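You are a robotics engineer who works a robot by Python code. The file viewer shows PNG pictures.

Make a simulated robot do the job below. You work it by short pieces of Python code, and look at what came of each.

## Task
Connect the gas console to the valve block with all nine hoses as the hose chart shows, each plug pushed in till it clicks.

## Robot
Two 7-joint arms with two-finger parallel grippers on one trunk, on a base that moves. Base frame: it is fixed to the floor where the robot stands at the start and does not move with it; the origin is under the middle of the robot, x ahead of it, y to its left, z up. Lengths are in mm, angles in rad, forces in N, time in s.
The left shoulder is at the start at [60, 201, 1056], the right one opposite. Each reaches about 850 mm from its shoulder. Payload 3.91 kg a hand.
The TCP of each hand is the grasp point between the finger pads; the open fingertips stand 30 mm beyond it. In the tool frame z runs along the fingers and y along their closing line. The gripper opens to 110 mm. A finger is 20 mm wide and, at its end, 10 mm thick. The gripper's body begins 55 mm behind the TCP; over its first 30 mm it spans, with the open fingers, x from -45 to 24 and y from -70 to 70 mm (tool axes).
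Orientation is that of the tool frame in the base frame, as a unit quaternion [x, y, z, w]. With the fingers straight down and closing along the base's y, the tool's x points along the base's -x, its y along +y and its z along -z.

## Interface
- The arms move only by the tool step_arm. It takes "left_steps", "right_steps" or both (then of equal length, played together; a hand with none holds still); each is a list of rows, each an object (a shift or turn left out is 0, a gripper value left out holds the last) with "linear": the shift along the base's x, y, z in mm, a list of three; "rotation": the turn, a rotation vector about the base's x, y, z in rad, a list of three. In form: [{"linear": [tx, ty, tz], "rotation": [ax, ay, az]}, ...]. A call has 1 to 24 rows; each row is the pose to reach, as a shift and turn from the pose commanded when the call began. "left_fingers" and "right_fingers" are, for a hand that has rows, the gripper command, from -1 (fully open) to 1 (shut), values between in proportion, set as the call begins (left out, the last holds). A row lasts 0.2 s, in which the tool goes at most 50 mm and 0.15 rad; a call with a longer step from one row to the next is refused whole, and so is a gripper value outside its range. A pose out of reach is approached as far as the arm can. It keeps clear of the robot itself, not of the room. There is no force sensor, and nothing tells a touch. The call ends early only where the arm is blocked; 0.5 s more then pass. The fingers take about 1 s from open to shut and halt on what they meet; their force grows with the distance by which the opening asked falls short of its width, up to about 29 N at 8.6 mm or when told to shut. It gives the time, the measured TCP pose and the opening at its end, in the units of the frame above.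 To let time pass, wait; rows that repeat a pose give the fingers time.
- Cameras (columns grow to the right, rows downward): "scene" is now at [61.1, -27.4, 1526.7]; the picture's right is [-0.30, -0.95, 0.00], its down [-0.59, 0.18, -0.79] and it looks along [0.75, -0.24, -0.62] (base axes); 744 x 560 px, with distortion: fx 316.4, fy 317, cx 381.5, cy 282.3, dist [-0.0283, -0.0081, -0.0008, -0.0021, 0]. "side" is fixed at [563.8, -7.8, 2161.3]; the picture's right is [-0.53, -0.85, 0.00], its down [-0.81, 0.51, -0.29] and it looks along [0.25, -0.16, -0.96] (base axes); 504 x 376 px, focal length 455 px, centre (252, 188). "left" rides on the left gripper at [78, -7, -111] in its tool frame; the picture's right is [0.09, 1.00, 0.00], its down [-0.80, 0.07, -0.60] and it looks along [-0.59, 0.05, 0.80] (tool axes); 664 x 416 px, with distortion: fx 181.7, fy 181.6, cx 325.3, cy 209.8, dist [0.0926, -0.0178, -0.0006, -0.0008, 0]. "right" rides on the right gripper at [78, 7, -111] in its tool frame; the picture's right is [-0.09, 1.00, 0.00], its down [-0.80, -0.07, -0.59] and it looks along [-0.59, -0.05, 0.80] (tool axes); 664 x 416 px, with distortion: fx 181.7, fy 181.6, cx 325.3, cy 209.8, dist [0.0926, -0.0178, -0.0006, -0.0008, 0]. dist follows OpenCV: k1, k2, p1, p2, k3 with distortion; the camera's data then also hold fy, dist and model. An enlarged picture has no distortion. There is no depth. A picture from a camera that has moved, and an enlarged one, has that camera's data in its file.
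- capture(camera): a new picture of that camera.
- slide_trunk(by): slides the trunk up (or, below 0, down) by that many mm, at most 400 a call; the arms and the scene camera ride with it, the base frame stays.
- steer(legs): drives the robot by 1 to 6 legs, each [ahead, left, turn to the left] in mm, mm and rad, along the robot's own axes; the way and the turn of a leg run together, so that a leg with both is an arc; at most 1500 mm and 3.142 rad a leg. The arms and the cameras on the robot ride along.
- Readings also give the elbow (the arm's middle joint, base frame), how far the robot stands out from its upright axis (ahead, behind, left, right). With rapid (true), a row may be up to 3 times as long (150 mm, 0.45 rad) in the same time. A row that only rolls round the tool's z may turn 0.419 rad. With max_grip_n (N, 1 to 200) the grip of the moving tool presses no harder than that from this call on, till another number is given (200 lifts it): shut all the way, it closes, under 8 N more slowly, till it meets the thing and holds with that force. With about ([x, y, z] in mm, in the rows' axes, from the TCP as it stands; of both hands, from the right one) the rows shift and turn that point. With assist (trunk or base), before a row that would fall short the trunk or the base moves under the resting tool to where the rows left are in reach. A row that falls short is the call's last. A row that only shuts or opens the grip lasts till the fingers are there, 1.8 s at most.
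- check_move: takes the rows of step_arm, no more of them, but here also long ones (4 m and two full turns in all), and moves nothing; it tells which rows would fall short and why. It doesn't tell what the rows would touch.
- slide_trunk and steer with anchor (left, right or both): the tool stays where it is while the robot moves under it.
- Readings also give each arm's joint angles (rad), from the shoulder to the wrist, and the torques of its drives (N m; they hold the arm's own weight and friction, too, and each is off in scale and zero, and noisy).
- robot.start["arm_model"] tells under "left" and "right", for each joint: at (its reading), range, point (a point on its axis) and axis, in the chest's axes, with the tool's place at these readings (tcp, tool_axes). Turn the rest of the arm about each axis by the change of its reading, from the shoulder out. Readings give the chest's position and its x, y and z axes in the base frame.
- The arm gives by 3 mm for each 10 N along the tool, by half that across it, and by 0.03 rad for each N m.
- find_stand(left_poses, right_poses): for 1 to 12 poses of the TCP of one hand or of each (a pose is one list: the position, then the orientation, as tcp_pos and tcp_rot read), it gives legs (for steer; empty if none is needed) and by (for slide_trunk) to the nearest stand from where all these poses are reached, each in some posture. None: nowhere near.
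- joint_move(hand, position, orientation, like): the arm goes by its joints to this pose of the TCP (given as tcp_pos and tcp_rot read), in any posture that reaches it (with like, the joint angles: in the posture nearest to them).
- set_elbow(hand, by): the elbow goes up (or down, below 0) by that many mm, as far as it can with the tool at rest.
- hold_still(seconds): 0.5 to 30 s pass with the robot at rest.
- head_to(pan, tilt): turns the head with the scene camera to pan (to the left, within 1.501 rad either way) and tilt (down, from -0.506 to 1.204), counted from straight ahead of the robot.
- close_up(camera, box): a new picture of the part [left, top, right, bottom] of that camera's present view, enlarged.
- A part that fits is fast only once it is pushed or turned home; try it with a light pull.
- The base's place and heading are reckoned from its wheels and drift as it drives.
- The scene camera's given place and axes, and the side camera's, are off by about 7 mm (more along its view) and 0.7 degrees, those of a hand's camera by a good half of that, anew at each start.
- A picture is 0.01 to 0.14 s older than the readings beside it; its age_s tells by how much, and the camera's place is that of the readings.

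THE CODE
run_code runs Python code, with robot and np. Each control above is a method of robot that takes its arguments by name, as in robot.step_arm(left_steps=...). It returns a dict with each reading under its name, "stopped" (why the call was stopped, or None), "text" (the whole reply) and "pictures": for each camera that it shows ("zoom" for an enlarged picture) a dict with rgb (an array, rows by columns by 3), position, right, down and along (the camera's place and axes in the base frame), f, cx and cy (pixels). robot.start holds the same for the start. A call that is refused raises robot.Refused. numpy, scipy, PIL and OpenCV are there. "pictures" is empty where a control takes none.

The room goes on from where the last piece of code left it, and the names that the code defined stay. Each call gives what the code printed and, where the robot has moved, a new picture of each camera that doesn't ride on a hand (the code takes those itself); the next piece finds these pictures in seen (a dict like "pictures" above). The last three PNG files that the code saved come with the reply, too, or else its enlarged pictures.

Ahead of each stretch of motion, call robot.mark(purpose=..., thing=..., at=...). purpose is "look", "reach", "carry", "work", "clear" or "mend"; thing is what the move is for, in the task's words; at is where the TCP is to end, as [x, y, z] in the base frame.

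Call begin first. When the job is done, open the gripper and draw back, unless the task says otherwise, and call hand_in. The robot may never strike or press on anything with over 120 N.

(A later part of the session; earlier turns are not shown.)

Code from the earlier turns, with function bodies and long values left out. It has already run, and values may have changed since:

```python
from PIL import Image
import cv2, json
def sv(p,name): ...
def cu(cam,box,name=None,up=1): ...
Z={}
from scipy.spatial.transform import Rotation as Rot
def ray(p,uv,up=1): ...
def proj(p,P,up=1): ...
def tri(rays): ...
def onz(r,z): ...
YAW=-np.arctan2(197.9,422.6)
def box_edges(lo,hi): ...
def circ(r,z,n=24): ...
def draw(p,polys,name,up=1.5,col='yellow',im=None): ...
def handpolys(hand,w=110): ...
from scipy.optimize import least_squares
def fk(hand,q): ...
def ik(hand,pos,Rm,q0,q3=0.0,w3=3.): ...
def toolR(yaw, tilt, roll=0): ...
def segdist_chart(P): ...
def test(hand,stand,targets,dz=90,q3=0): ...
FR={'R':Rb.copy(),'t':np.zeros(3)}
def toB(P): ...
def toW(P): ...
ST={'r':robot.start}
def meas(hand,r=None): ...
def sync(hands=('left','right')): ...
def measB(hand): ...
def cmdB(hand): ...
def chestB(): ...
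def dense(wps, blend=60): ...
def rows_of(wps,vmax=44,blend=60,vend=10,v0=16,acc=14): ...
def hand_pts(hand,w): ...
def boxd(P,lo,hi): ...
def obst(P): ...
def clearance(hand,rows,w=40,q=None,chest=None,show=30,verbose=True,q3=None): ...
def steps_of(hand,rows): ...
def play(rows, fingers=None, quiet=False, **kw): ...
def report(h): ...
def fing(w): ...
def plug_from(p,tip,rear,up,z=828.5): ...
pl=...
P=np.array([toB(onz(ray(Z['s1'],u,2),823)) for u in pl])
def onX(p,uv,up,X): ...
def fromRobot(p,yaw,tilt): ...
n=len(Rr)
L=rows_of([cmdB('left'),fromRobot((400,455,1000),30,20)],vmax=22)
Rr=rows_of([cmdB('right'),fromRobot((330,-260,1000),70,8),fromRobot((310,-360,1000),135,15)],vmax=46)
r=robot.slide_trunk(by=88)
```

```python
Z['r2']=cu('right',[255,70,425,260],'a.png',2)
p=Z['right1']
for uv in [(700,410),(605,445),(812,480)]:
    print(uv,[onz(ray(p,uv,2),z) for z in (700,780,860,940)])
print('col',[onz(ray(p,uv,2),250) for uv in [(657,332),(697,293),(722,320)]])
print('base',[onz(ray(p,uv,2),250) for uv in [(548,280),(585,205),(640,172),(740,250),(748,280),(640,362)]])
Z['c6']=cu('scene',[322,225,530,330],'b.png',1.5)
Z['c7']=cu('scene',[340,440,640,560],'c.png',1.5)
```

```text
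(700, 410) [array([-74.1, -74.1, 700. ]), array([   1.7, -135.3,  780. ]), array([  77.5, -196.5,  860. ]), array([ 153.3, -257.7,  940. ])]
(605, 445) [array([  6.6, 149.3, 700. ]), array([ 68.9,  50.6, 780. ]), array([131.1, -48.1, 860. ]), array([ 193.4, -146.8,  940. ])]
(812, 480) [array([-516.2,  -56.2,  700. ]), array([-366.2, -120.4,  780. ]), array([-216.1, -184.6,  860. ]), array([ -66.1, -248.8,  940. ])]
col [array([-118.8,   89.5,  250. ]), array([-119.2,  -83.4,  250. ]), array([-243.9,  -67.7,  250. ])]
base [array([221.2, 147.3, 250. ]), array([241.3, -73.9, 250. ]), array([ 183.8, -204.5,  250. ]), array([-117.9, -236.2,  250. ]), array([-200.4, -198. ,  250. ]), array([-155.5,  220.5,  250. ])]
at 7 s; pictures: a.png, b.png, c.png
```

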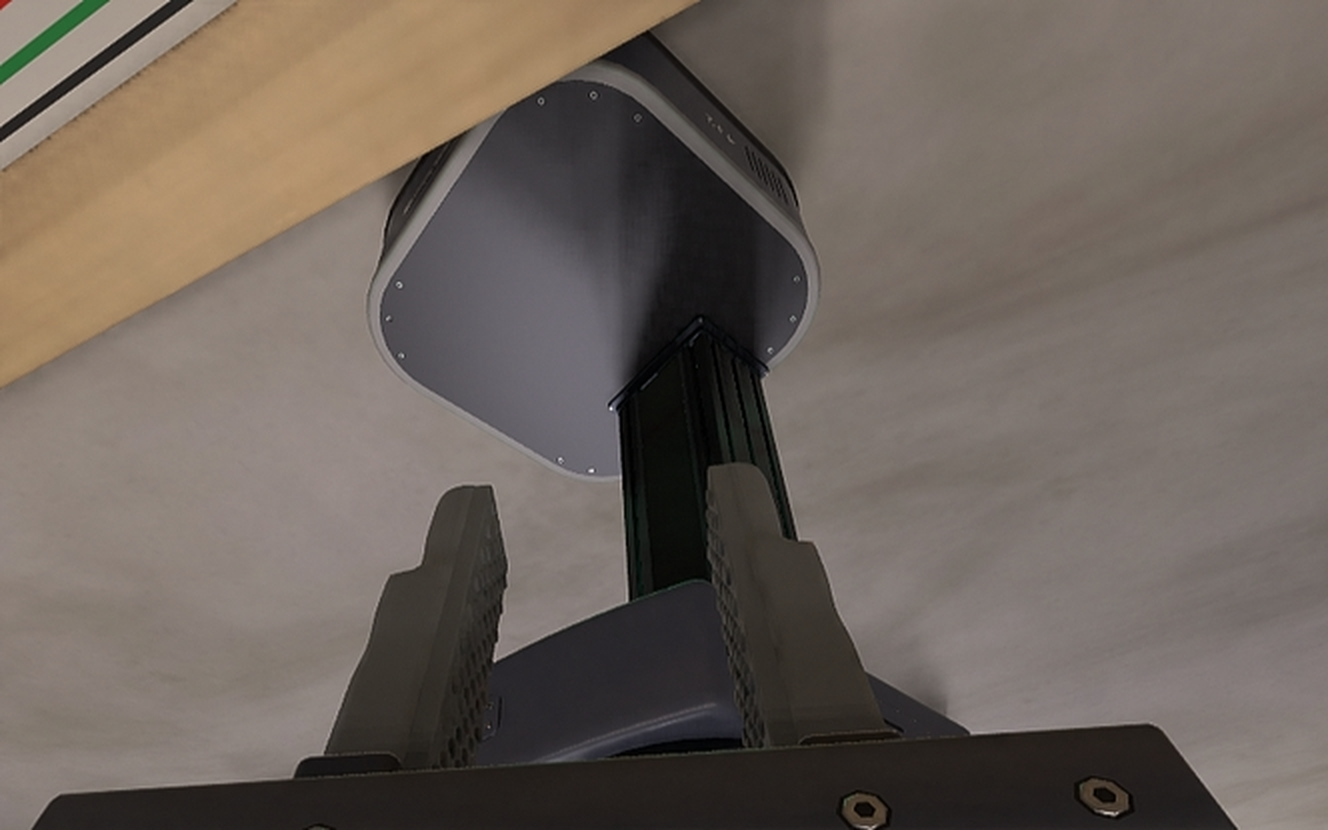

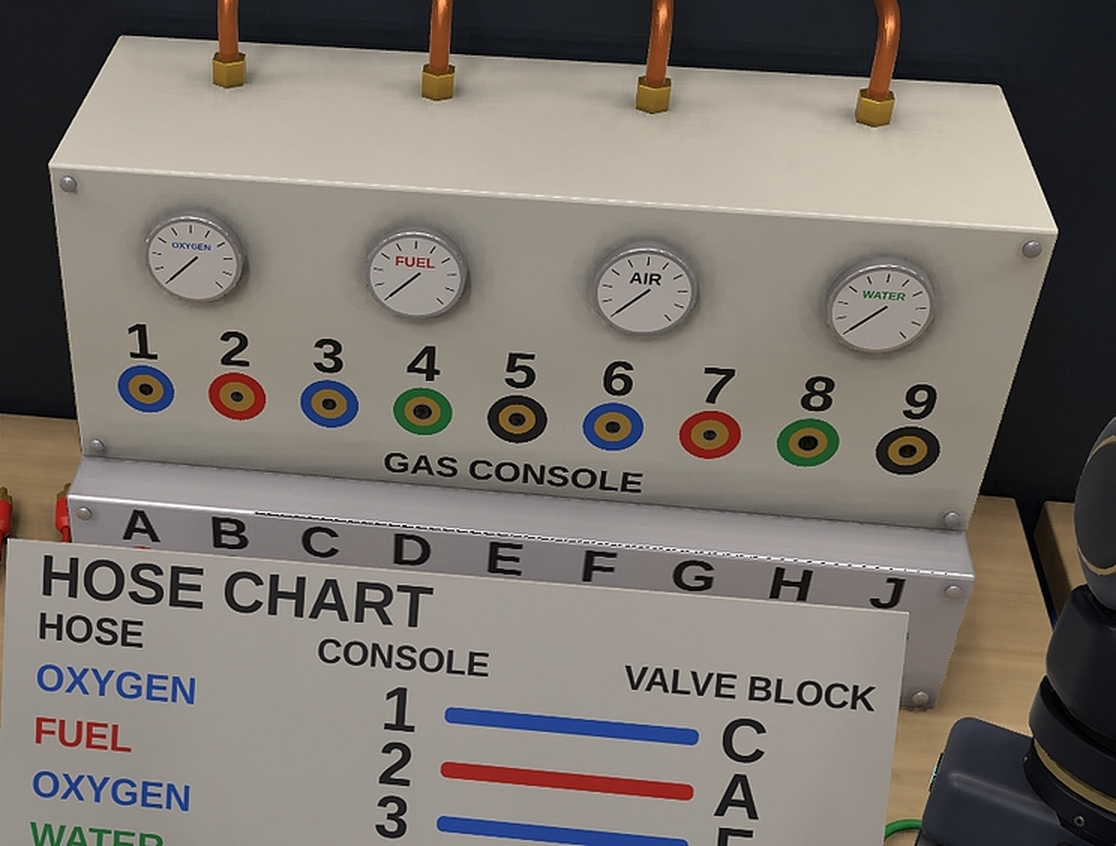

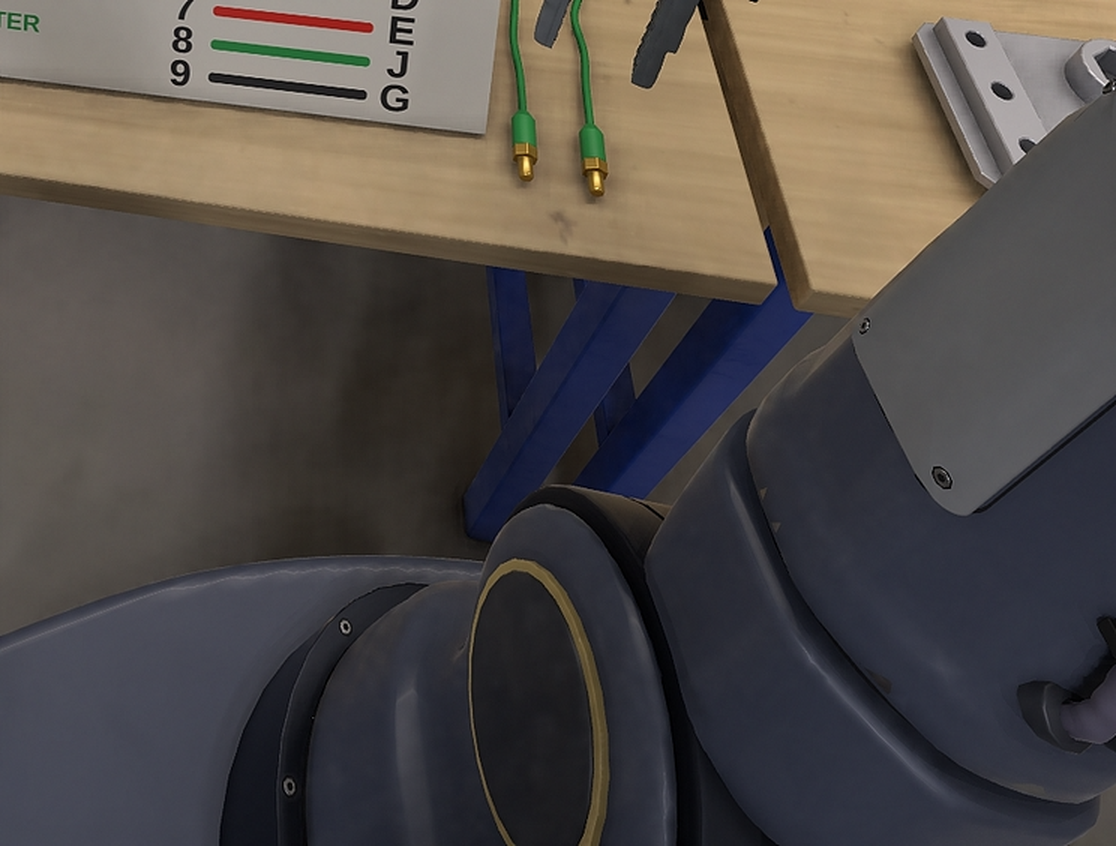

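```python
def leg_to(X,Y,psi):
    x,y,h=ST['r']['robot x, y, heading']
    T=toW([X,Y,0]); hT=np.radians(psi)+np.arctan2(FR['R'][1,0],FR['R'][0,0]); phi=hT-h
    d=Rot.from_euler('z',-h-phi/2).apply([T[0]-x,T[1]-y,0])[:2]
    if abs(phi)>1e-4: d*=(phi/2)/np.sin(phi/2)
    return [float(d[0]),float(d[1]),float(phi)]
lg=leg_to(250,90,-20); print(lg)
robot.mark(purpose='reach',thing='hoses',at=[float(v) for v in toW([785,380,1087])])
r=robot.steer(legs=[lg]); ST['r']=r; sync(); print(r['text'])
r=robot.head_to(pan=0.62,tilt=0.92); ST['r']=r
x,y,h=r['robot x, y, heading']; print(toB([x,y,0]),np.degrees(h-YAW)); report('left'); report('right')
```

```text
[261.64677142115016, 80.34449874791434, -0.7880264635862012]
clock: 9.6
left_tcp_pos: [871.1, 28.5, 1087.7]
left_tcp_rot: [0.119, 0.978, -0.022, 0.172]
left_grip_width: 40.0
left_joint angles: [0.295, 0.112, -0.246, 1.899, -0.41, 0.634, 0.202]
left_joint torques: [-1.85, -12.06, 0.67, -4.52, 0.04, -0.1, -0.04]
left_elbow: [564.2, 142.4, 1455.1]
right_tcp_pos: [244.1, -500.0, 1088.6]
right_tcp_rot: [0.709, -0.693, -0.093, -0.092]
right_grip_width: 40.1
right_joint angles: [0.342, 0.099, -0.106, 1.916, -0.225, 1.23, -2.686]
right_joint torques: [-1.85, -8.66, 1.81, -4.69, 0.1, 0.35, 0.11]
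right_elbow: [108.1, -325.2, 1459.5]
trunk travel left (down, up): [-588.0, 2.0]
robot x, y, heading: [266.8, -29.8, -0.758]
stands out: [431.0, 287.0, 506.0, 467.0]
chest position: [268.5, -27.0, 1143.9]
chest axes: [[0.7251, -0.6887, -0.0014], [0.6887, 0.7251, -0.0001], [0.001, -0.0009, 1.0]]
head pan, tilt: [-0.304, 0.661]
[254.1  86.2   0. ] -18.336906142320505
left t 11.2 tcpB [ 776.3  395.4 1087.9] err [-0.5  0.2  0.2] roterr(mrad) [0. 0. 0.] w 40.0 q [ 0.29  0.11 -0.25  1.9  -0.41  0.63  0.2 ] elbowB [ 444.2  367.9 1459.4] chest z 1143.9
right t 11.2 tcpB [ 432.8 -349.2 1088.8] err [-0.3  0.1  0.2] roterr(mrad) [0. 0. 0.] w 40.1 q [ 0.34  0.1  -0.11  1.92 -0.23  1.23 -2.69] elbowB [ 236.  -253.1 1455.4] chest z 1143.9
at 11 s; pictures: scene, side
```

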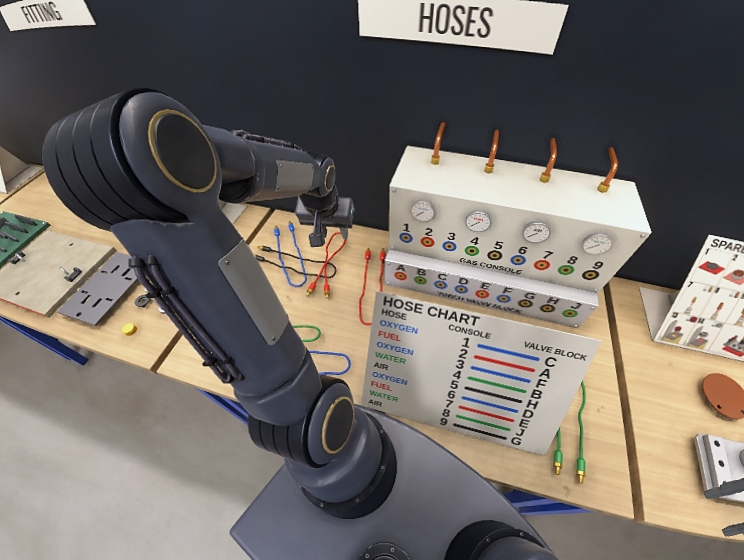

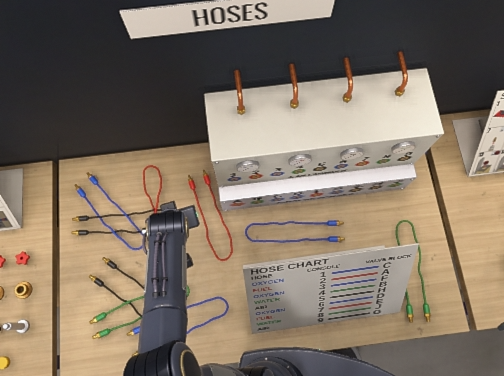

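```python
Z['c8']=cu('scene',[370,205,505,320],'a.png',1.5)
Z['c9']=cu('scene',[485,230,625,345],'b.png',1.5)
p=robot.capture(camera='left')['pictures']['left']; Z['left2']=p; Image.fromarray(p['rgb']).resize((1328,832),Image.LANCZOS).save('left.png')
ST2=ST['r']
```

```text
at 11 s; pictures: a.png, b.png, left.png
```

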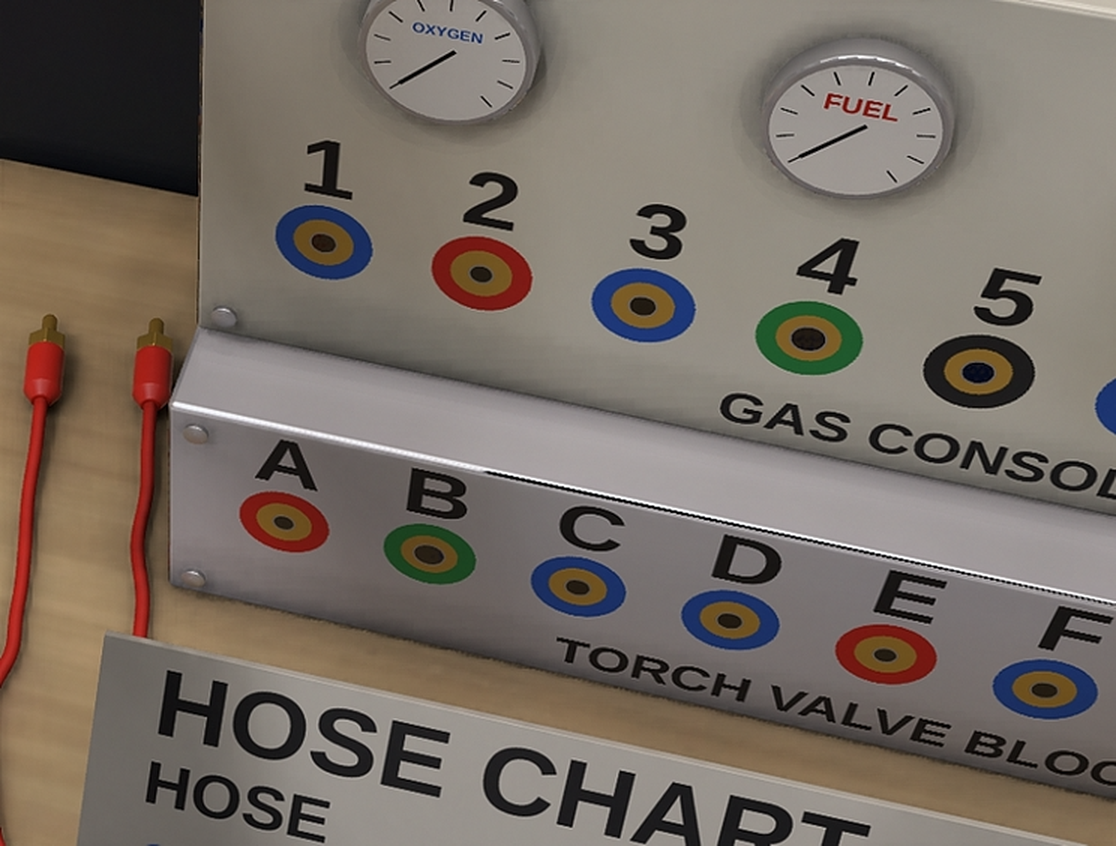

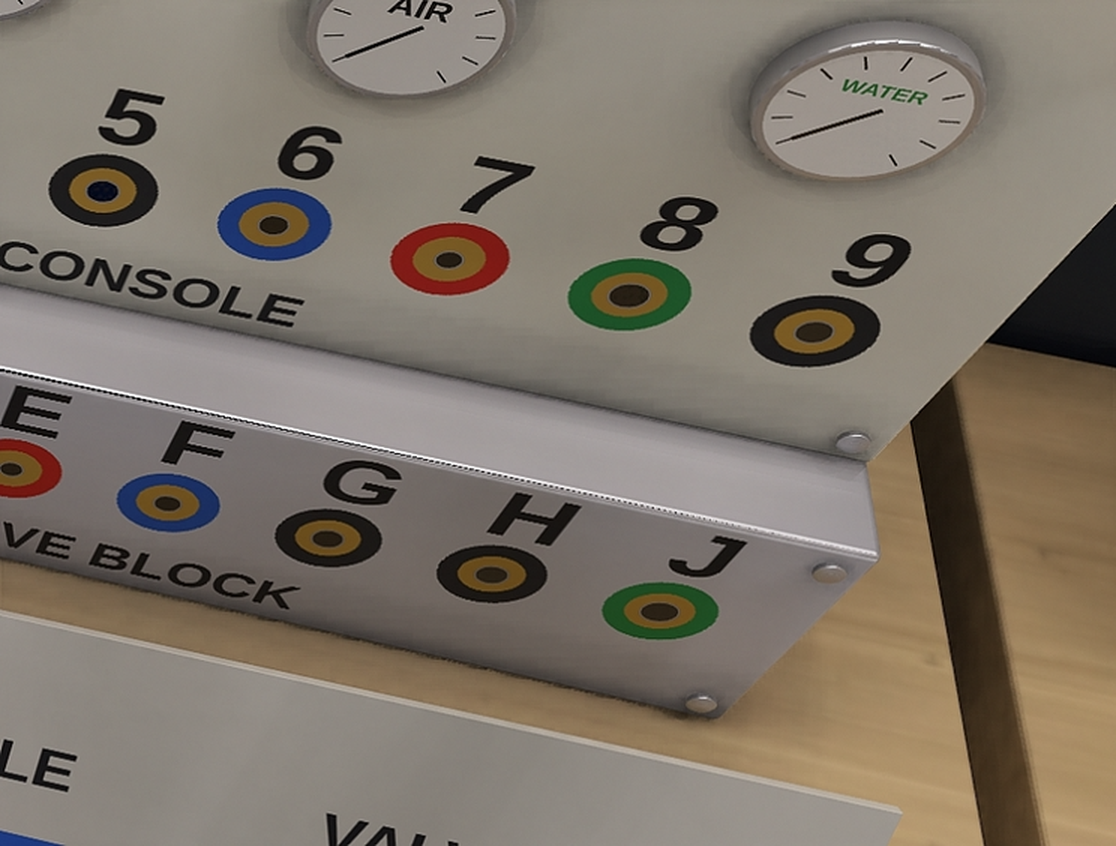

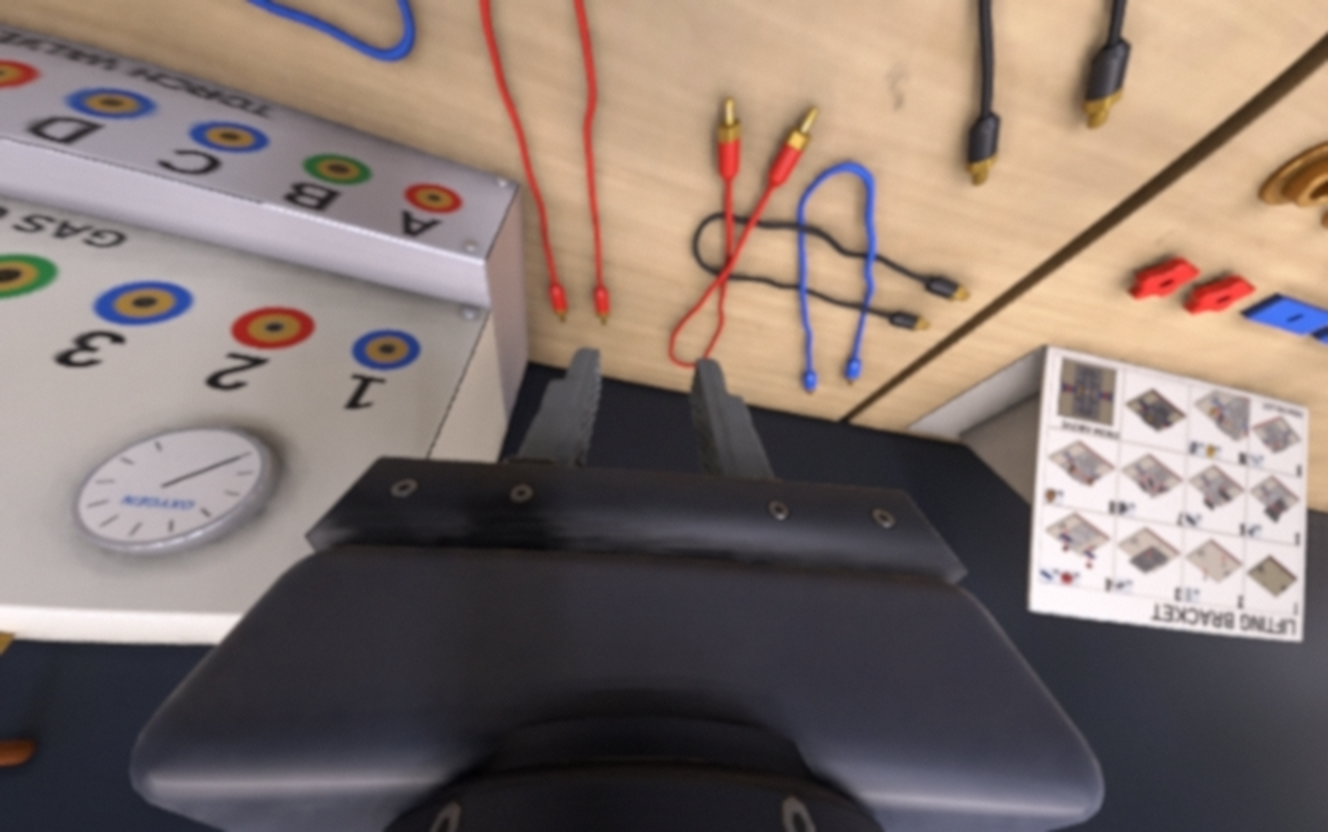

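```python
from scipy import ndimage as ndi
PAN={'pitch':58.3,'zu':994.,'zl':868.,'Xv':862.,'Y5':-6.}
LOW='ABCDEFGHJ'
def port(n,P=None):
    P=P or PAN; n=str(n)
    if n in LOW: return np.array([P['Xv'],P['Y5']-(LOW.index(n)-4)*P['pitch'],P['zl']])
    return np.array([900.,P['Y5']-(int(n)-5)*P['pitch'],P['zu']])
def camB(p,fr=None,corr=None):
    # picture dict with pose in the bench frame; corr = (dt, drot) in camera axes
    fr=fr or FR
    C=np.array([p['right'],p['down'],p['along']],float).T; o=np.array(p['position'],float)
    U,_,Vt=np.linalg.svd(C); C=U@Vt
    if corr is not None: o=o+C@corr[:3]; C=C@Rot.from_rotvec(corr[3:]).as_matrix()
    C=fr['R'].T@C; o=(o-fr['t'])@fr['R']
    q=dict(p); q.update(position=o,right=C[:,0],down=C[:,1],along=C[:,2]); return q
def rectify(q,c,e1,e2,half,res):
    h1,h2=(half,half) if np.isscalar(half) else half
    a=np.arange(-h1,h1+1e-6,res); b=np.arange(-h2,h2+1e-6,res); A,B=np.meshgrid(a,b)
    P=np.array(c)+A.reshape(-1,1)*np.array(e1)+B.reshape(-1,1)*np.array(e2)
    uv=(proj(q,P)-0.5).astype(np.float32).reshape(len(b),len(a),2)
    im=cv2.remap(q['rgb'],uv[...,0],uv[...,1],cv2.INTER_CUBIC,borderMode=cv2.BORDER_CONSTANT)
    H,W=q['rgb'].shape[:2]; ok=(uv[...,0]>1)&(uv[...,0]<W-2)&(uv[...,1]>1)&(uv[...,1]<H-2)
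    return im,ok
def fitcirc(pts,c0,r0,scale):
    s=least_squares(lambda x:np.linalg.norm(pts-x[:2],axis=1)-x[2],np.r_[c0,r0],loss='cauchy',f_scale=scale)
    return s.x,np.abs(s.fun)<2*scale
RAD=[10.3,18.0]
def find_port(q,c,search=20,res=0.25,dbg=None):
    half=search+24
    im,ok=rectify(q,c,[0,-1,0],[0,0,-1],half,res)
    lab=cv2.GaussianBlur(cv2.cvtColor(im,cv2.COLOR_RGB2Lab).astype(np.float32),(0,0),1.6)
    gx=np.stack([cv2.Sobel(lab[...,k],cv2.CV_32F,1,0)/8 for k in range(3)],-1); gy=np.stack([cv2.Sobel(lab[...,k],cv2.CV_32F,0,1)/8 for k in range(3)],-1)
    okk=ndi.binary_erosion(ok,iterations=5); gx*=okk[...,None]; gy*=okk[...,None]
    ang=np.linspace(0,2*np.pi,72,endpoint=False); n0=int(half/res); ns=int(search/res); sc=np.zeros((2*ns+1,2*ns+1))
    for a in ang[::2]:
        g=np.minimum(np.linalg.norm(gx*np.cos(a)+gy*np.sin(a),axis=-1),4)-0.7*np.minimum(np.linalg.norm(-gx*np.sin(a)+gy*np.cos(a),axis=-1),4)
        for r_ in RAD:
            dx=int(round(r_/res*np.cos(a))); dy=int(round(r_/res*np.sin(a)))
            sc+=g[n0-ns+dy:n0+ns+dy+1,n0-ns+dx:n0+ns+dx+1]
    sc=cv2.GaussianBlur(sc,(0,0),1.5); iy,ix=np.unravel_index(sc.argmax(),sc.shape); cc=np.array([ix-ns+n0,iy-ns+n0],float)
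    for it in range(2):
        E=[];K=[]
        for k,r_ in enumerate(RAD):
            for a in ang:
                rr=np.arange(r_-1.6,r_+1.6,0.05)/res; xs=cc[0]+rr*np.cos(a); ys=cc[1]+rr*np.sin(a)
                g=np.linalg.norm(np.stack([ndi.map_coordinates(gx[...,j],[ys,xs],order=1)*np.cos(a)+ndi.map_coordinates(gy[...,j],[ys,xs],order=1)*np.sin(a) for j in range(3)]),axis=0)
                j=g.argmax()
                if 2<j<len(rr)-3 and g[j]>1.5:
                    wv=np.clip(g-0.7*g[j],0,None); E.append([xs@wv/wv.sum(),ys@wv/wv.sum()]); K.append(k)
        if len(E)<25: return None
        E=np.array(E);K=np.array(K)
        s=least_squares(lambda x:np.r_[np.linalg.norm(E-x[:2],axis=1)-x[2:][K],0.3*(x[2:]-np.array(RAD)/res)],np.r_[cc,np.array(RAD)/res],loss='cauchy',f_scale=0.25/res); cc=s.x[:2]
    inl=np.abs(s.fun[:-2])<0.45/res
    P=np.array(c)+(cc[0]-n0)*res*np.array([0,-1,0])+(cc[1]-n0)*res*np.array([0,0,-1])
    if dbg is not None:
        d=im.copy()
        for e,i in zip(E,inl): cv2.circle(d,(int(round(e[0])),int(round(e[1]))),1,(255,255,0) if i else (255,0,255),-1)
        m=int(23/res); x0,y0=int(cc[0]),int(cc[1]); dbg.append(cv2.resize(d[y0-m:y0+m,x0-m:x0+m],(150,150)))
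    return {'P':P,'uv':proj(q,P)[0],'r':s.x[2:]*res,'n':int(inl.sum())}
def sheet(L,name,per=8):
    L=list(L)+[np.zeros_like(L[0])]*(-len(L)%per)
    Image.fromarray(np.vstack([np.hstack(L[i:i+per]) for i in range(0,len(L),per)])).save(name)
Z['l2']=cu('left',[0,20,250,200])
dbg=[]; DET={}
for k,ns in [('c8','12345ABCDE'),('c9','56789FGHJ'),('l2','123ABCD'),('c6','123456789')]:
    q=camB(Z[k])
    for n in ns:
        d=find_port(q,port(n),search=26,dbg=dbg)
        if d: DET[k,n]=d; print(k,n,d['P']-port(n),d['r'].round(2),d['n'])
sheet(dbg,'a.png')
```

```text
c8 1 [ 0.   9.8 -3.2] [11.2 18.2] 144
c8 2 [ 0.   9.6 -1.9] [11.1 18.2] 144
c8 3 [ 0.   9.7 -0.6] [11.1 18.1] 144
c8 4 [0.  9.9 0.8] [11.  18.1] 144
c8 5 [ 0.  10.3  2.1] [11.1 18.1] 144
c8 A [0.  8.8 4.6] [11.2 18.3] 144
c8 B [0.  8.4 6.2] [11.2 18.3] 143
c8 C [0.  8.2 7.8] [11.2 18.2] 144
c8 D [0.  8.3 9.4] [11.1 18.2] 143
c8 E [ 0.   8.5 10.9] [11.1 18.2] 144
c9 5 [ 0.  10.4  1.9] [11.1 18.1] 144
c9 6 [ 0.  10.9  3.2] [11.1 18.1] 144
c9 7 [ 0.  11.7  4.5] [11.  18.1] 144
c9 8 [ 0.  12.7  5.8] [10.9 17.9] 144
c9 9 [ 0.  13.7  7.1] [11.  17.9] 144
c9 F [ 0.   8.9 12. ] [11.1 18.1] 144
c9 G [ 0.   9.5 13.6] [11.1 18.1] 144
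c9 H [ 0.  10.3 15.2] [11.1 17.9] 144
c9 J [ 0.  11.2 16.8] [11. 18.] 144
l2 1 [ 0.  13.8 -6.5] [11.4 18.4] 143
l2 2 [ 0.  12.9 -5.8] [11.4 18.3] 143
l2 3 [ 0.  12.7 -5.1] [11.2 18.2] 139
l2 A [ 0.  11.6 -4.3] [11.4 18.5] 114
l2 B [ 0.  10.  -2.6] [11.3 18.5] 119
l2 C [ 0.   9.3 -1. ] [11.2 18.3] 128
l2 D [0.  9.2 0.7] [11.2 18.1] 126
c6 1 [ 0.  -6.3  0.8] [11.1 18. ] 144
c6 2 [ 0.  -5.9  0.7] [11.  18.1] 144
c6 3 [ 0.  -5.5  0.7] [11.1 18.1] 144
c6 4 [ 0.  -5.2  0.7] [11.1 18.1] 144
c6 5 [ 0.  -4.9  0.6] [11.1 18.1] 144
c6 6 [ 0.  -4.7  0.6] [11.1 18.1] 144
c6 7 [ 0.  -4.6  0.5] [11.1 18.2] 144
c6 8 [ 0.  -4.4  0.5] [11.1 18.1] 144
c6 9 [ 0.  -4.4  0.4] [11.1 18.2] 144
at 11 s; pictures: a.png
```

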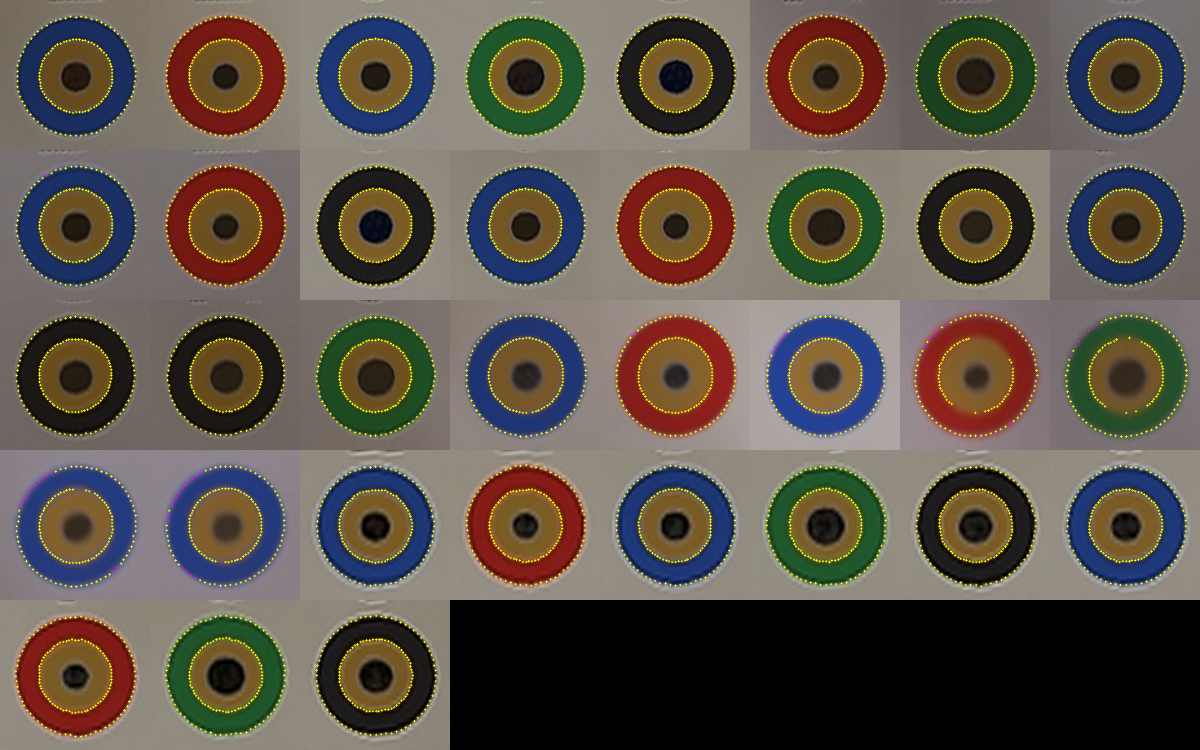

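```python
RAD=[11.0,18.0]
dbg=[]
for k,ns in [('s4','12345ABCDE'),('s5','6789FGHJ'),('c4','123456789')]:
    q=camB(Z[k])
    for n in ns:
        d=find_port(q,port(n),search=22,dbg=dbg)
        if d: DET[k,n]=d; print(k,n,d['P']-port(n),d['r'].round(2),d['n'])
Z['l3']=cu('left',[255,30,425,170],'a.png',2)
Z['l4']=cu('left',[380,0,590,200],'b.png',2)
Z['c10']=cu('scene',[250,205,400,325],'c.png',1.5)
```

```text
s4 1 [ 0.   5.5 -7.1] [11.3 18. ] 133
s4 2 [ 0.   5.  -6.4] [11.2 18.1] 129
s4 3 [ 0.   4.7 -5.6] [11.3 18.1] 131
s4 4 [ 0.   4.4 -4.9] [11.2 18.1] 133
s4 5 [ 0.   4.1 -4.3] [11.3 17.9] 123
s4 A [ 0.   4.8 -5.8] [11.1 18.2] 129
s4 B [ 0.   3.9 -4.9] [11.2 18.3] 99
s4 C [ 0.   3.3 -4.2] [11.3 18.1] 125
s4 D [ 0.   2.6 -3.4] [11.2 18.2] 111
s4 E [ 0.   2.  -2.4] [11.2 18.2] 125
s5 6 [ 0.   3.9 -3.7] [11.3 18. ] 130
s5 7 [ 0.   3.7 -2.9] [11.2 18.1] 121
s5 8 [ 0.   3.6 -2.2] [11.2 18. ] 127
s5 9 [ 0.   3.5 -1.5] [11.3 18. ] 123
s5 F [ 0.   1.4 -2. ] [11.2 18.2] 103
s5 G [ 0.   0.9 -0.9] [11.4 18. ] 122
s5 H [ 0.   0.3 -0.3] [11.3 18.1] 104
s5 J [0.  0.1 0.6] [11.2 18.1] 118
c4 1 [ 0.  -5.9  1. ] [11.1 18. ] 143
c4 2 [ 0.  -5.5  1. ] [11.  18.1] 144
c4 3 [ 0.  -5.1  0.9] [11.1 18.1] 144
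c4 4 [ 0.  -4.8  0.9] [11.1 18.1] 144
c4 5 [ 0.  -4.5  0.9] [11.1 18.1] 144
c4 6 [ 0.  -4.3  1. ] [11.1 18.1] 144
c4 7 [ 0.  -4.1  1. ] [11.1 18.2] 144
c4 8 [ 0.  -3.9  1. ] [11.1 18.1] 144
c4 9 [ 0.  -3.9  0.9] [11.2 18.2] 144
at 11 s; pictures: a.png, b.png, c.png
```

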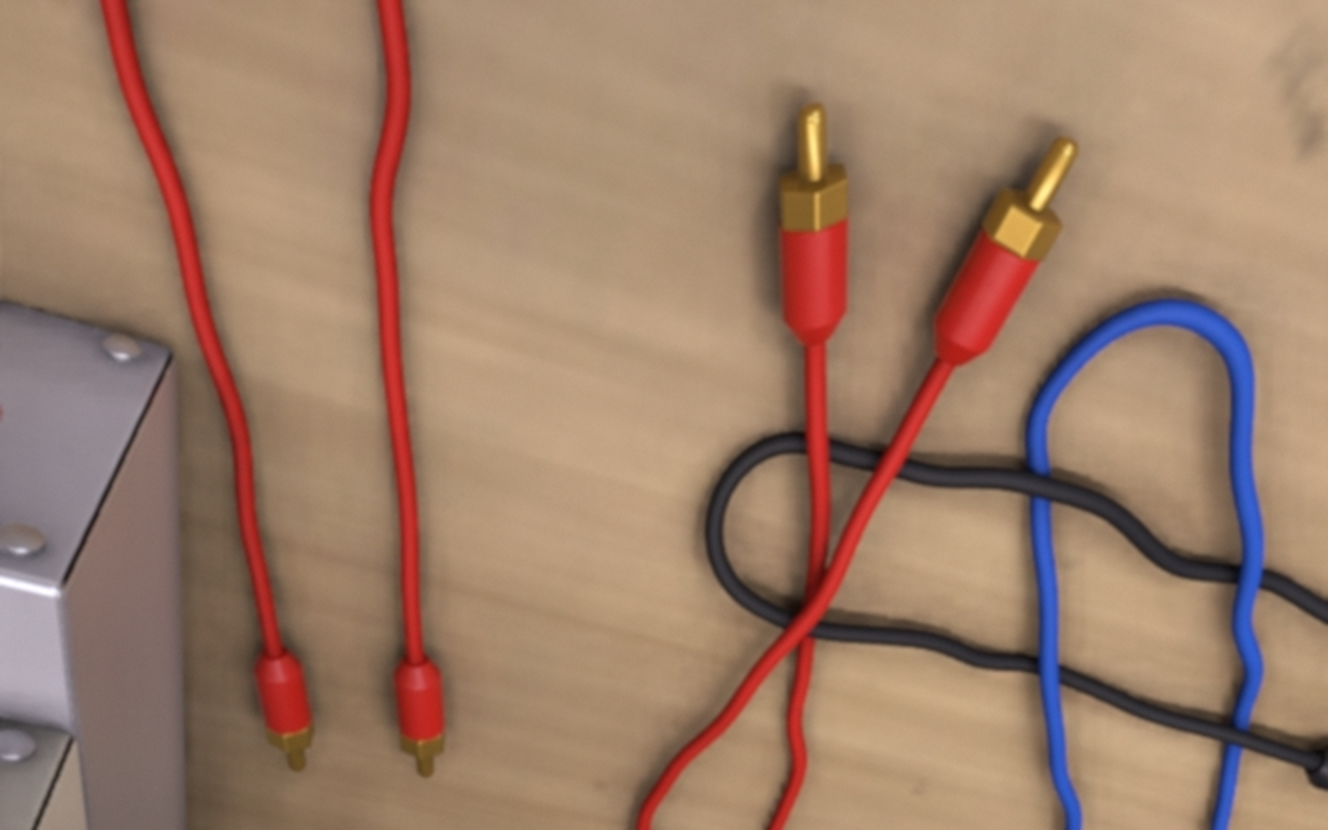

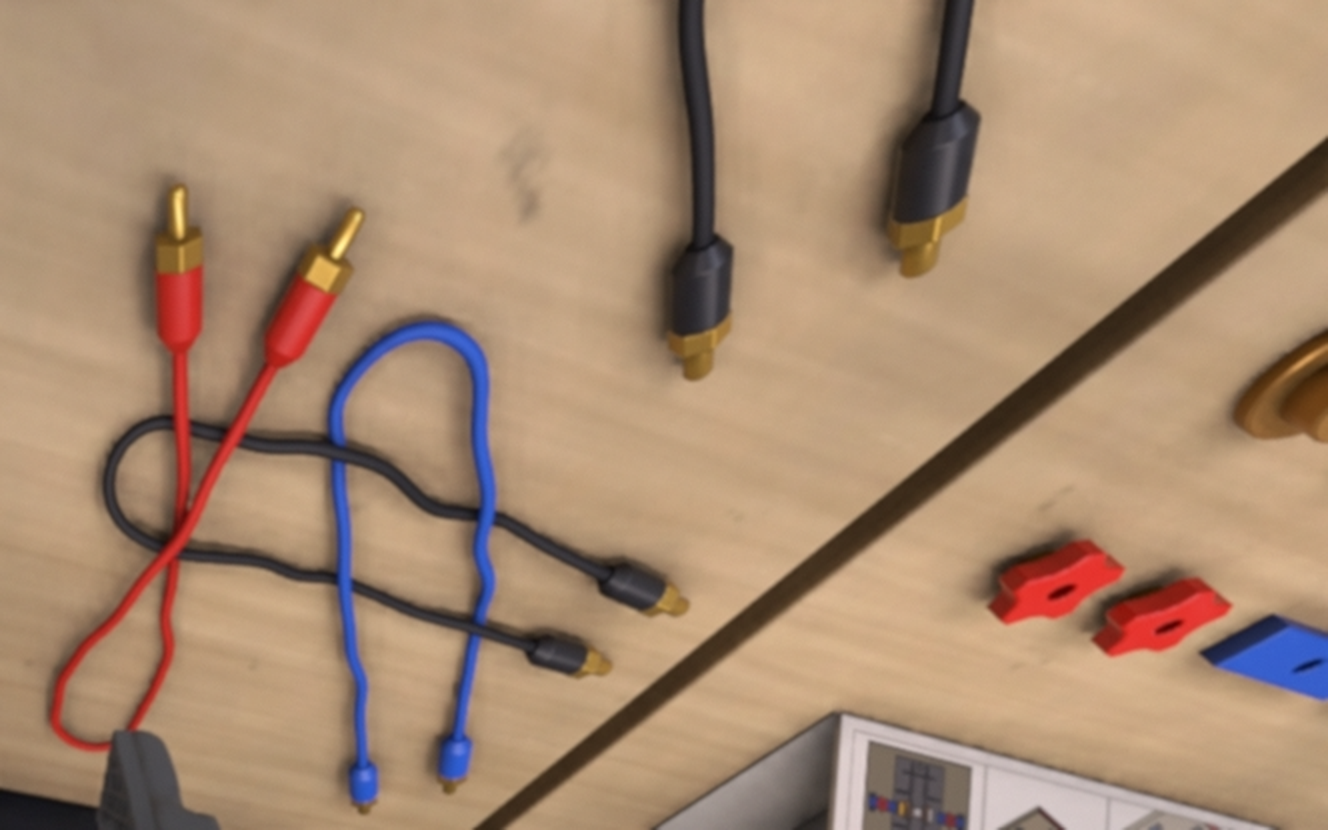

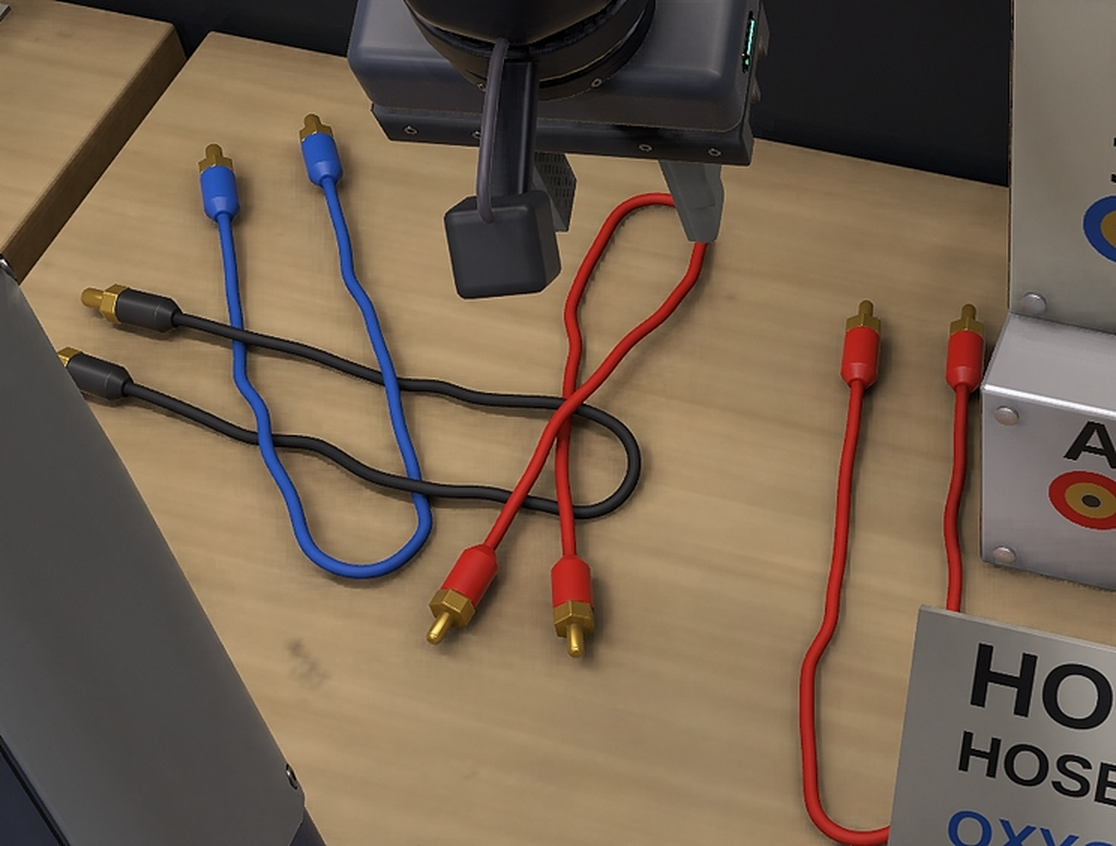

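```python
VIEW={}  # key -> (camera, stand index, pose id, display scale)
for k in Z:
    if k[0]=='s': VIEW[k]=('side',0,None,2)
for k in ('c1','c2','c3','c4','c5','g1','g2'): VIEW[k]=('scene',0,'sc0',1.5)
for k in ('c6','c7'): VIEW[k]=('scene',0,'sc1',1.5)
for k in ('c8','c9','c10'): VIEW[k]=('scene',1,'sc2',1.5)
for k in ('g3','right0'): VIEW[k]=('right',0,'r0',2)
for k in ('right1','r2'): VIEW[k]=('right',0,'r1',2)
for k in ('left0','l1'): VIEW[k]=('left',0,'l0',2)
VIEW['left1']=('left',0,'l1',2)
for k in ('left2','l2','l3','l4'): VIEW[k]=('left',1,'l2',2)
TIE={
'blueA1':{'s1':(149,161),'c1':(445,148),'c10':(310,119),'l4':(364,809)},
'blueA2':{'s1':(85,226),'c1':(337,180),'c10':(213,149),'l4':(450,789)},
'blkA1':{'s1':(66,412),'c1':(194,313),'c10':(85,297),'l4':(607,667)},
'blkA2':{'s1':(63,487),'c1':(136,369),'l4':(685,606)},
'redA1':{'s1':(522,604),'c1':(574,571),'c10':(433,638),'l3':(1067,145),'l4':(358,213)},
'redA2':{'s1':(633,573),'c1':(727,567),'c10':(576,652),'l3':(811,109),'l4':(179,189)},
'redBo':{'s1':(703,174),'c10':(866,304),'l3':(426,772)},
'redBi':{'s1':(785,146),'c10':(969,309),'l3':(297,765)},
'blkB1':{'s2':(191,92),'c2':(441,106),'l4':(696,372)},
'blkB2':{'s2':(113,193),'c2':(308,164),'l4':(915,268)},
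'grn1':{'s2':(115,463),'c2':(122,377),'left1':(441,374)},
'grn2':{'s2':(130,548),'c2':(70,452),'left1':(456,362)},
'blueB1':{'s2':(329,532),'c2':(281,488),'left1':(382,311)},
'grnR1':{'s3':(511,654),'c3':(506,698),'c7':(527,175),'g3':(323,410),'right1':(637,96)},
'grnR2':{'s3':(602,650),'c3':(657,729),'c7':(598,191),'g3':(210,368),'right1':(704,58)},
'#chBR':{'s3':(450,602),'c3':(413,610),'g3':(400,472),'c7':(485,133),'right1':(581,58)},
'#chBL':{'s6':(280,674),'g2':(124,536),'g3':(1062,652),'left0':(343,364)},
'#chTL':{'s6':(216,229),'c5':(215,243),'c8':(106,635),'c6':(7,540)},
'#chTR':{'s3':(550,236),'c9':(900,812),'c6':(909,613)},
'#vTL':{'s4':(130,483),'c8':(170,402),'l3':(62,590),'c6':(68,496)},
'#vBL':{'s4':(150,560),'c8':(171,586),'l3':(171,351)},
'#vTR':{'s5':(815,452),'c9':(878,556),'c6':(975,577)},
'#vBR':{'s5':(712,547),'c9':(719,718)},
}
CAMS=['side','scene','left','right']
def mkfr(v): return {'R':Rot.from_euler('z',YAW+v[2]).as_matrix(),'t':np.array([v[0],v[1],0.])}
def bundle(nst=2,extra=None,x0=None,verbose=True):
    poses=sorted({v[2] for v in VIEW.values() if v[2]}); ties=list(TIE)
    def unpack(x):
        i=0; o={}
        o['st']=x[i:i+3*nst].reshape(nst,3)*[1,1,1e-3]; i+=3*nst
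        o['cam']=dict(zip(CAMS,x[i:i+24].reshape(4,6)*[1,1,1,1e-3,1e-3,1e-3])); i+=24
        o['pose']=dict(zip(poses,x[i:i+6*len(poses)].reshape(-1,6)*[1,1,1,1e-3,1e-3,1e-3])); i+=6*len(poses)
        o['pan']={'pitch':x[i],'zu':x[i+1],'zl':x[i+2],'Xv':x[i+3],'Y5':-6.}; o['ztip']=x[i+4]; i+=5
        o['tie']=dict(zip(ties,x[i:].reshape(-1,3))); return o
    def cams(o):
        return {k:camB(Z[k],mkfr(o['st'][v[1]]),o['cam'][v[0]]+(o['pose'][v[2]] if v[2] else 0)) for k,v in VIEW.items()}
    def f(x,lab=None):
        o=unpack(x); Q=cams(o); R=[]
        for (k,n),d in DET.items():
            e=proj(Q[k],port(n,o['pan']))[0]-d['uv']; R.append(e/0.35)
            if lab is not None: lab.append((k,n,e))
        for n,ob in TIE.items():
            for k,uv in ob.items():
                e=proj(Q[k],o['tie'][n])[0]-np.array(uv)/VIEW[k][3]; R.append(e/1.3)
                if lab is not None: lab.append((k,n,e))
            if n[0]!='#': R.append([(o['tie'][n][2]-o['ztip'])/0.8])
        for c in CAMS: R.append(o['cam'][c]/(np.array([5,5,8,.008,.008,.008]) if c in('side','scene') else np.array([2.5,2.5,4,.005,.005,.005])))
        for p_ in poses: R.append(o['pose'][p_]/np.array([.8,.8,.8,.002,.002,.002]))
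        for s in range(1,nst): R.append((o['st'][s]-o['st'][s-1])/np.array([20,20,.03]))
        if extra: R+=extra(o,Q)
        return np.concatenate(R)
    t0=[]
    for n,ob in TIE.items(): t0+=list(tri([ray(camB(Z[k],mkfr([0,0,0])),uv,VIEW[k][3]) for k,uv in ob.items()])[0])
    x=np.r_[np.zeros(3*nst+24+6*len(poses)),58.3,994,868,862,828,t0]
    s=least_squares(f,x,method='lm')
    s=least_squares(f,s.x,loss='soft_l1',max_nfev=8)
    o=unpack(s.x); lab=[]; f(s.x,lab)
    sd=unpack(np.sqrt(np.diag(np.linalg.inv(s.jac.T@s.jac))))
    if verbose:
        print('cost',s.cost,len(s.fun)); print('st',o['st']*[1,1,1e3],sd['st']*[1,1,1e3]); print(o['pan'],o['ztip']); print('sd',sd['pan'],sd['ztip'])
        for c in CAMS: print(c,o['cam'][c]*[1,1,1,1e3,1e3,1e3],'sd',sd['cam'][c]*[1,1,1,1e3,1e3,1e3])
        for p_ in poses: print(p_,o['pose'][p_]*[1,1,1,1e3,1e3,1e3])
        for n in ties: print(n,o['tie'][n])
        print([(k,n,e.round(1)) for k,n,e in lab if np.linalg.norm(e)>(2.5 if len(n)>1 else 0.7)])
    return o
import time; t=time.time(); BA=bundle(); print(time.time()-t)
```

```text
cost 19.012632654017736 382
st [[-3.6  7.6  2. ]
 [-4.7  2.2 22.5]] [[2.6 2.  3.5]
 [2.2 2.9 3.4]]
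{'pitch': np.float64(57.864587256316206), 'zu': np.float64(996.0805193249414), 'zl': np.float64(881.4078618192245), 'Xv': np.float64(860.1552841959352), 'Y5': -6.0} 830.5823971722675
sd {'pitch': np.float64(0.2739565171252424), 'zu': np.float64(2.8604504066596395), 'zl': np.float64(3.099062093377085), 'Xv': np.float64(0.32381557768530295), 'Y5': -6.0} 3.1543108174003494
side [ 4.7  0.6  7.2 -2.5 -3.8  1.5] sd [2.1 3.3 4.8 2.5 1.4 3.4]
scene [-2.2  3.1 -2.3  1.1 -9.8 -2. ] sd [1.9 2.6 2.8 2.4 2.8 2.5]
left [ 0.   1.9 -2.3  5.   1.  -1.9] sd [1.8 2.5 2.1 3.1 3.1 2.5]
right [-0.5 -3.1 -3.2  1.9 -0.9  5.6] sd [1.8 2.6 2.3 5.1 4.2 5.3]
l0 [-0.  -0.  -0.   0.1 -0.1  0. ]
l1 [ 0.1  0.1  0.1 -0.5  0.3 -0.2]
l2 [-0.   0.1 -0.1  1.1 -0.  -0.1]
r0 [ 0.  -0.1 -0.  -0.1 -0.   0.7]
r1 [-0.1 -0.1 -0.1  0.4 -0.1 -0.1]
sc0 [ 0.   0.1  0.1  0.  -0.1 -0.5]
sc1 [-0.1  0.1 -0.1  0.  -0.1  0. ]
sc2 [-0.  -0.1 -0.1  0.  -0.2  0.3]
blueA1 [1030.4  671.5  830.4]
blueA2 [996.7 708.6 830.6]
blkA1 [889.8 719.4 830.4]
blkA2 [848.6 722.1 830.7]
redA1 [753.7 479.3 830.7]
redA2 [763.2 419.2 831. ]
redBo [984.3 363.1 830.7]
redBi [994.7 315.9 830.7]
blkB1 [763.1 631.5 830.5]
blkB2 [717.1 671.9 830.4]
grn1 [586.1 673.9 830.4]
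grn2 [546.2 668.1 830.6]
blueB1 [541.6 572.6 830.5]
grnR1 [ 477.  -215.4  830.7]
grnR2 [ 473.1 -263.1  830.5]
#chBR [ 507.3 -189.7  826. ]
#chBL [501.4 228.4 825.3]
#chTL [ 650.9  230.8 1085.2]
#chTR [ 656.5 -187.8 1085.8]
#vTL [861.9 272.3 935. ]
#vBL [862.  271.7 821.4]
#vTR [ 861.4 -283.5  935.6]
#vBR [ 858.5 -282.1  827.4]
[]
13.89575481414795
at 11 s; pictures: none, as the robot has not moved
```

```python
def toolcam(p,hand,rd,corr=None):
    t,R=meas(hand,rd); return camB(p,{'R':R,'t':t},corr)
q=toolcam(Z['l1'],'left',robot.start,BA['cam']['left'])
print(q['position'],np.round(q['along'],3).tolist())
for uv,y in [((273,192),-55.1),((286,290),-55.1),((941,250),55.1),((907,345),55.1),((292,577),None),((940,619),None),((1193,633),None),((10,557),None)]:
    o,d=ray(q,uv,2)
    print(uv, o+d*(y-o[1])/d[1] if y else o+d*(24-o[0])/d[0], o+d*(30-o[2])/d[2])
Z['l5']=cu('left',[270,165,385,240],'a.png',2)
Z['r3']=cu('right',[270,165,385,240],'b.png',2)
Z['s8']=cu('side',[130,185,215,250],'c.png',2)
```

```text
[  78.3   -6.2 -112.9] [-0.589, 0.053, 0.806]
(273, 192) [ 11.5 -55.1  24.7] [  8.9 -57.   30. ]
(286, 290) [ -6.2 -55.1  24.3] [ -9.7 -57.1  30. ]
(941, 250) [ 8.8 55.1 28.6] [ 8.1 55.7 30. ]
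(907, 345) [-11.4  55.1  29.8] [-11.5  55.2  30. ]
(292, 577) [ 24.  -25.7 -65.2] [-84.4 -64.8  30. ]
(940, 619) [ 24.   23.5 -65.6] [-85.7  83.5  30. ]
(1193, 633) [ 24.   43.8 -65.5] [-85.4 144.4  30. ]
(10, 557) [ 24.  -46.3 -64.9] [ -83.3 -125.6   30. ]
at 11 s; pictures: a.png, b.png, c.png
```

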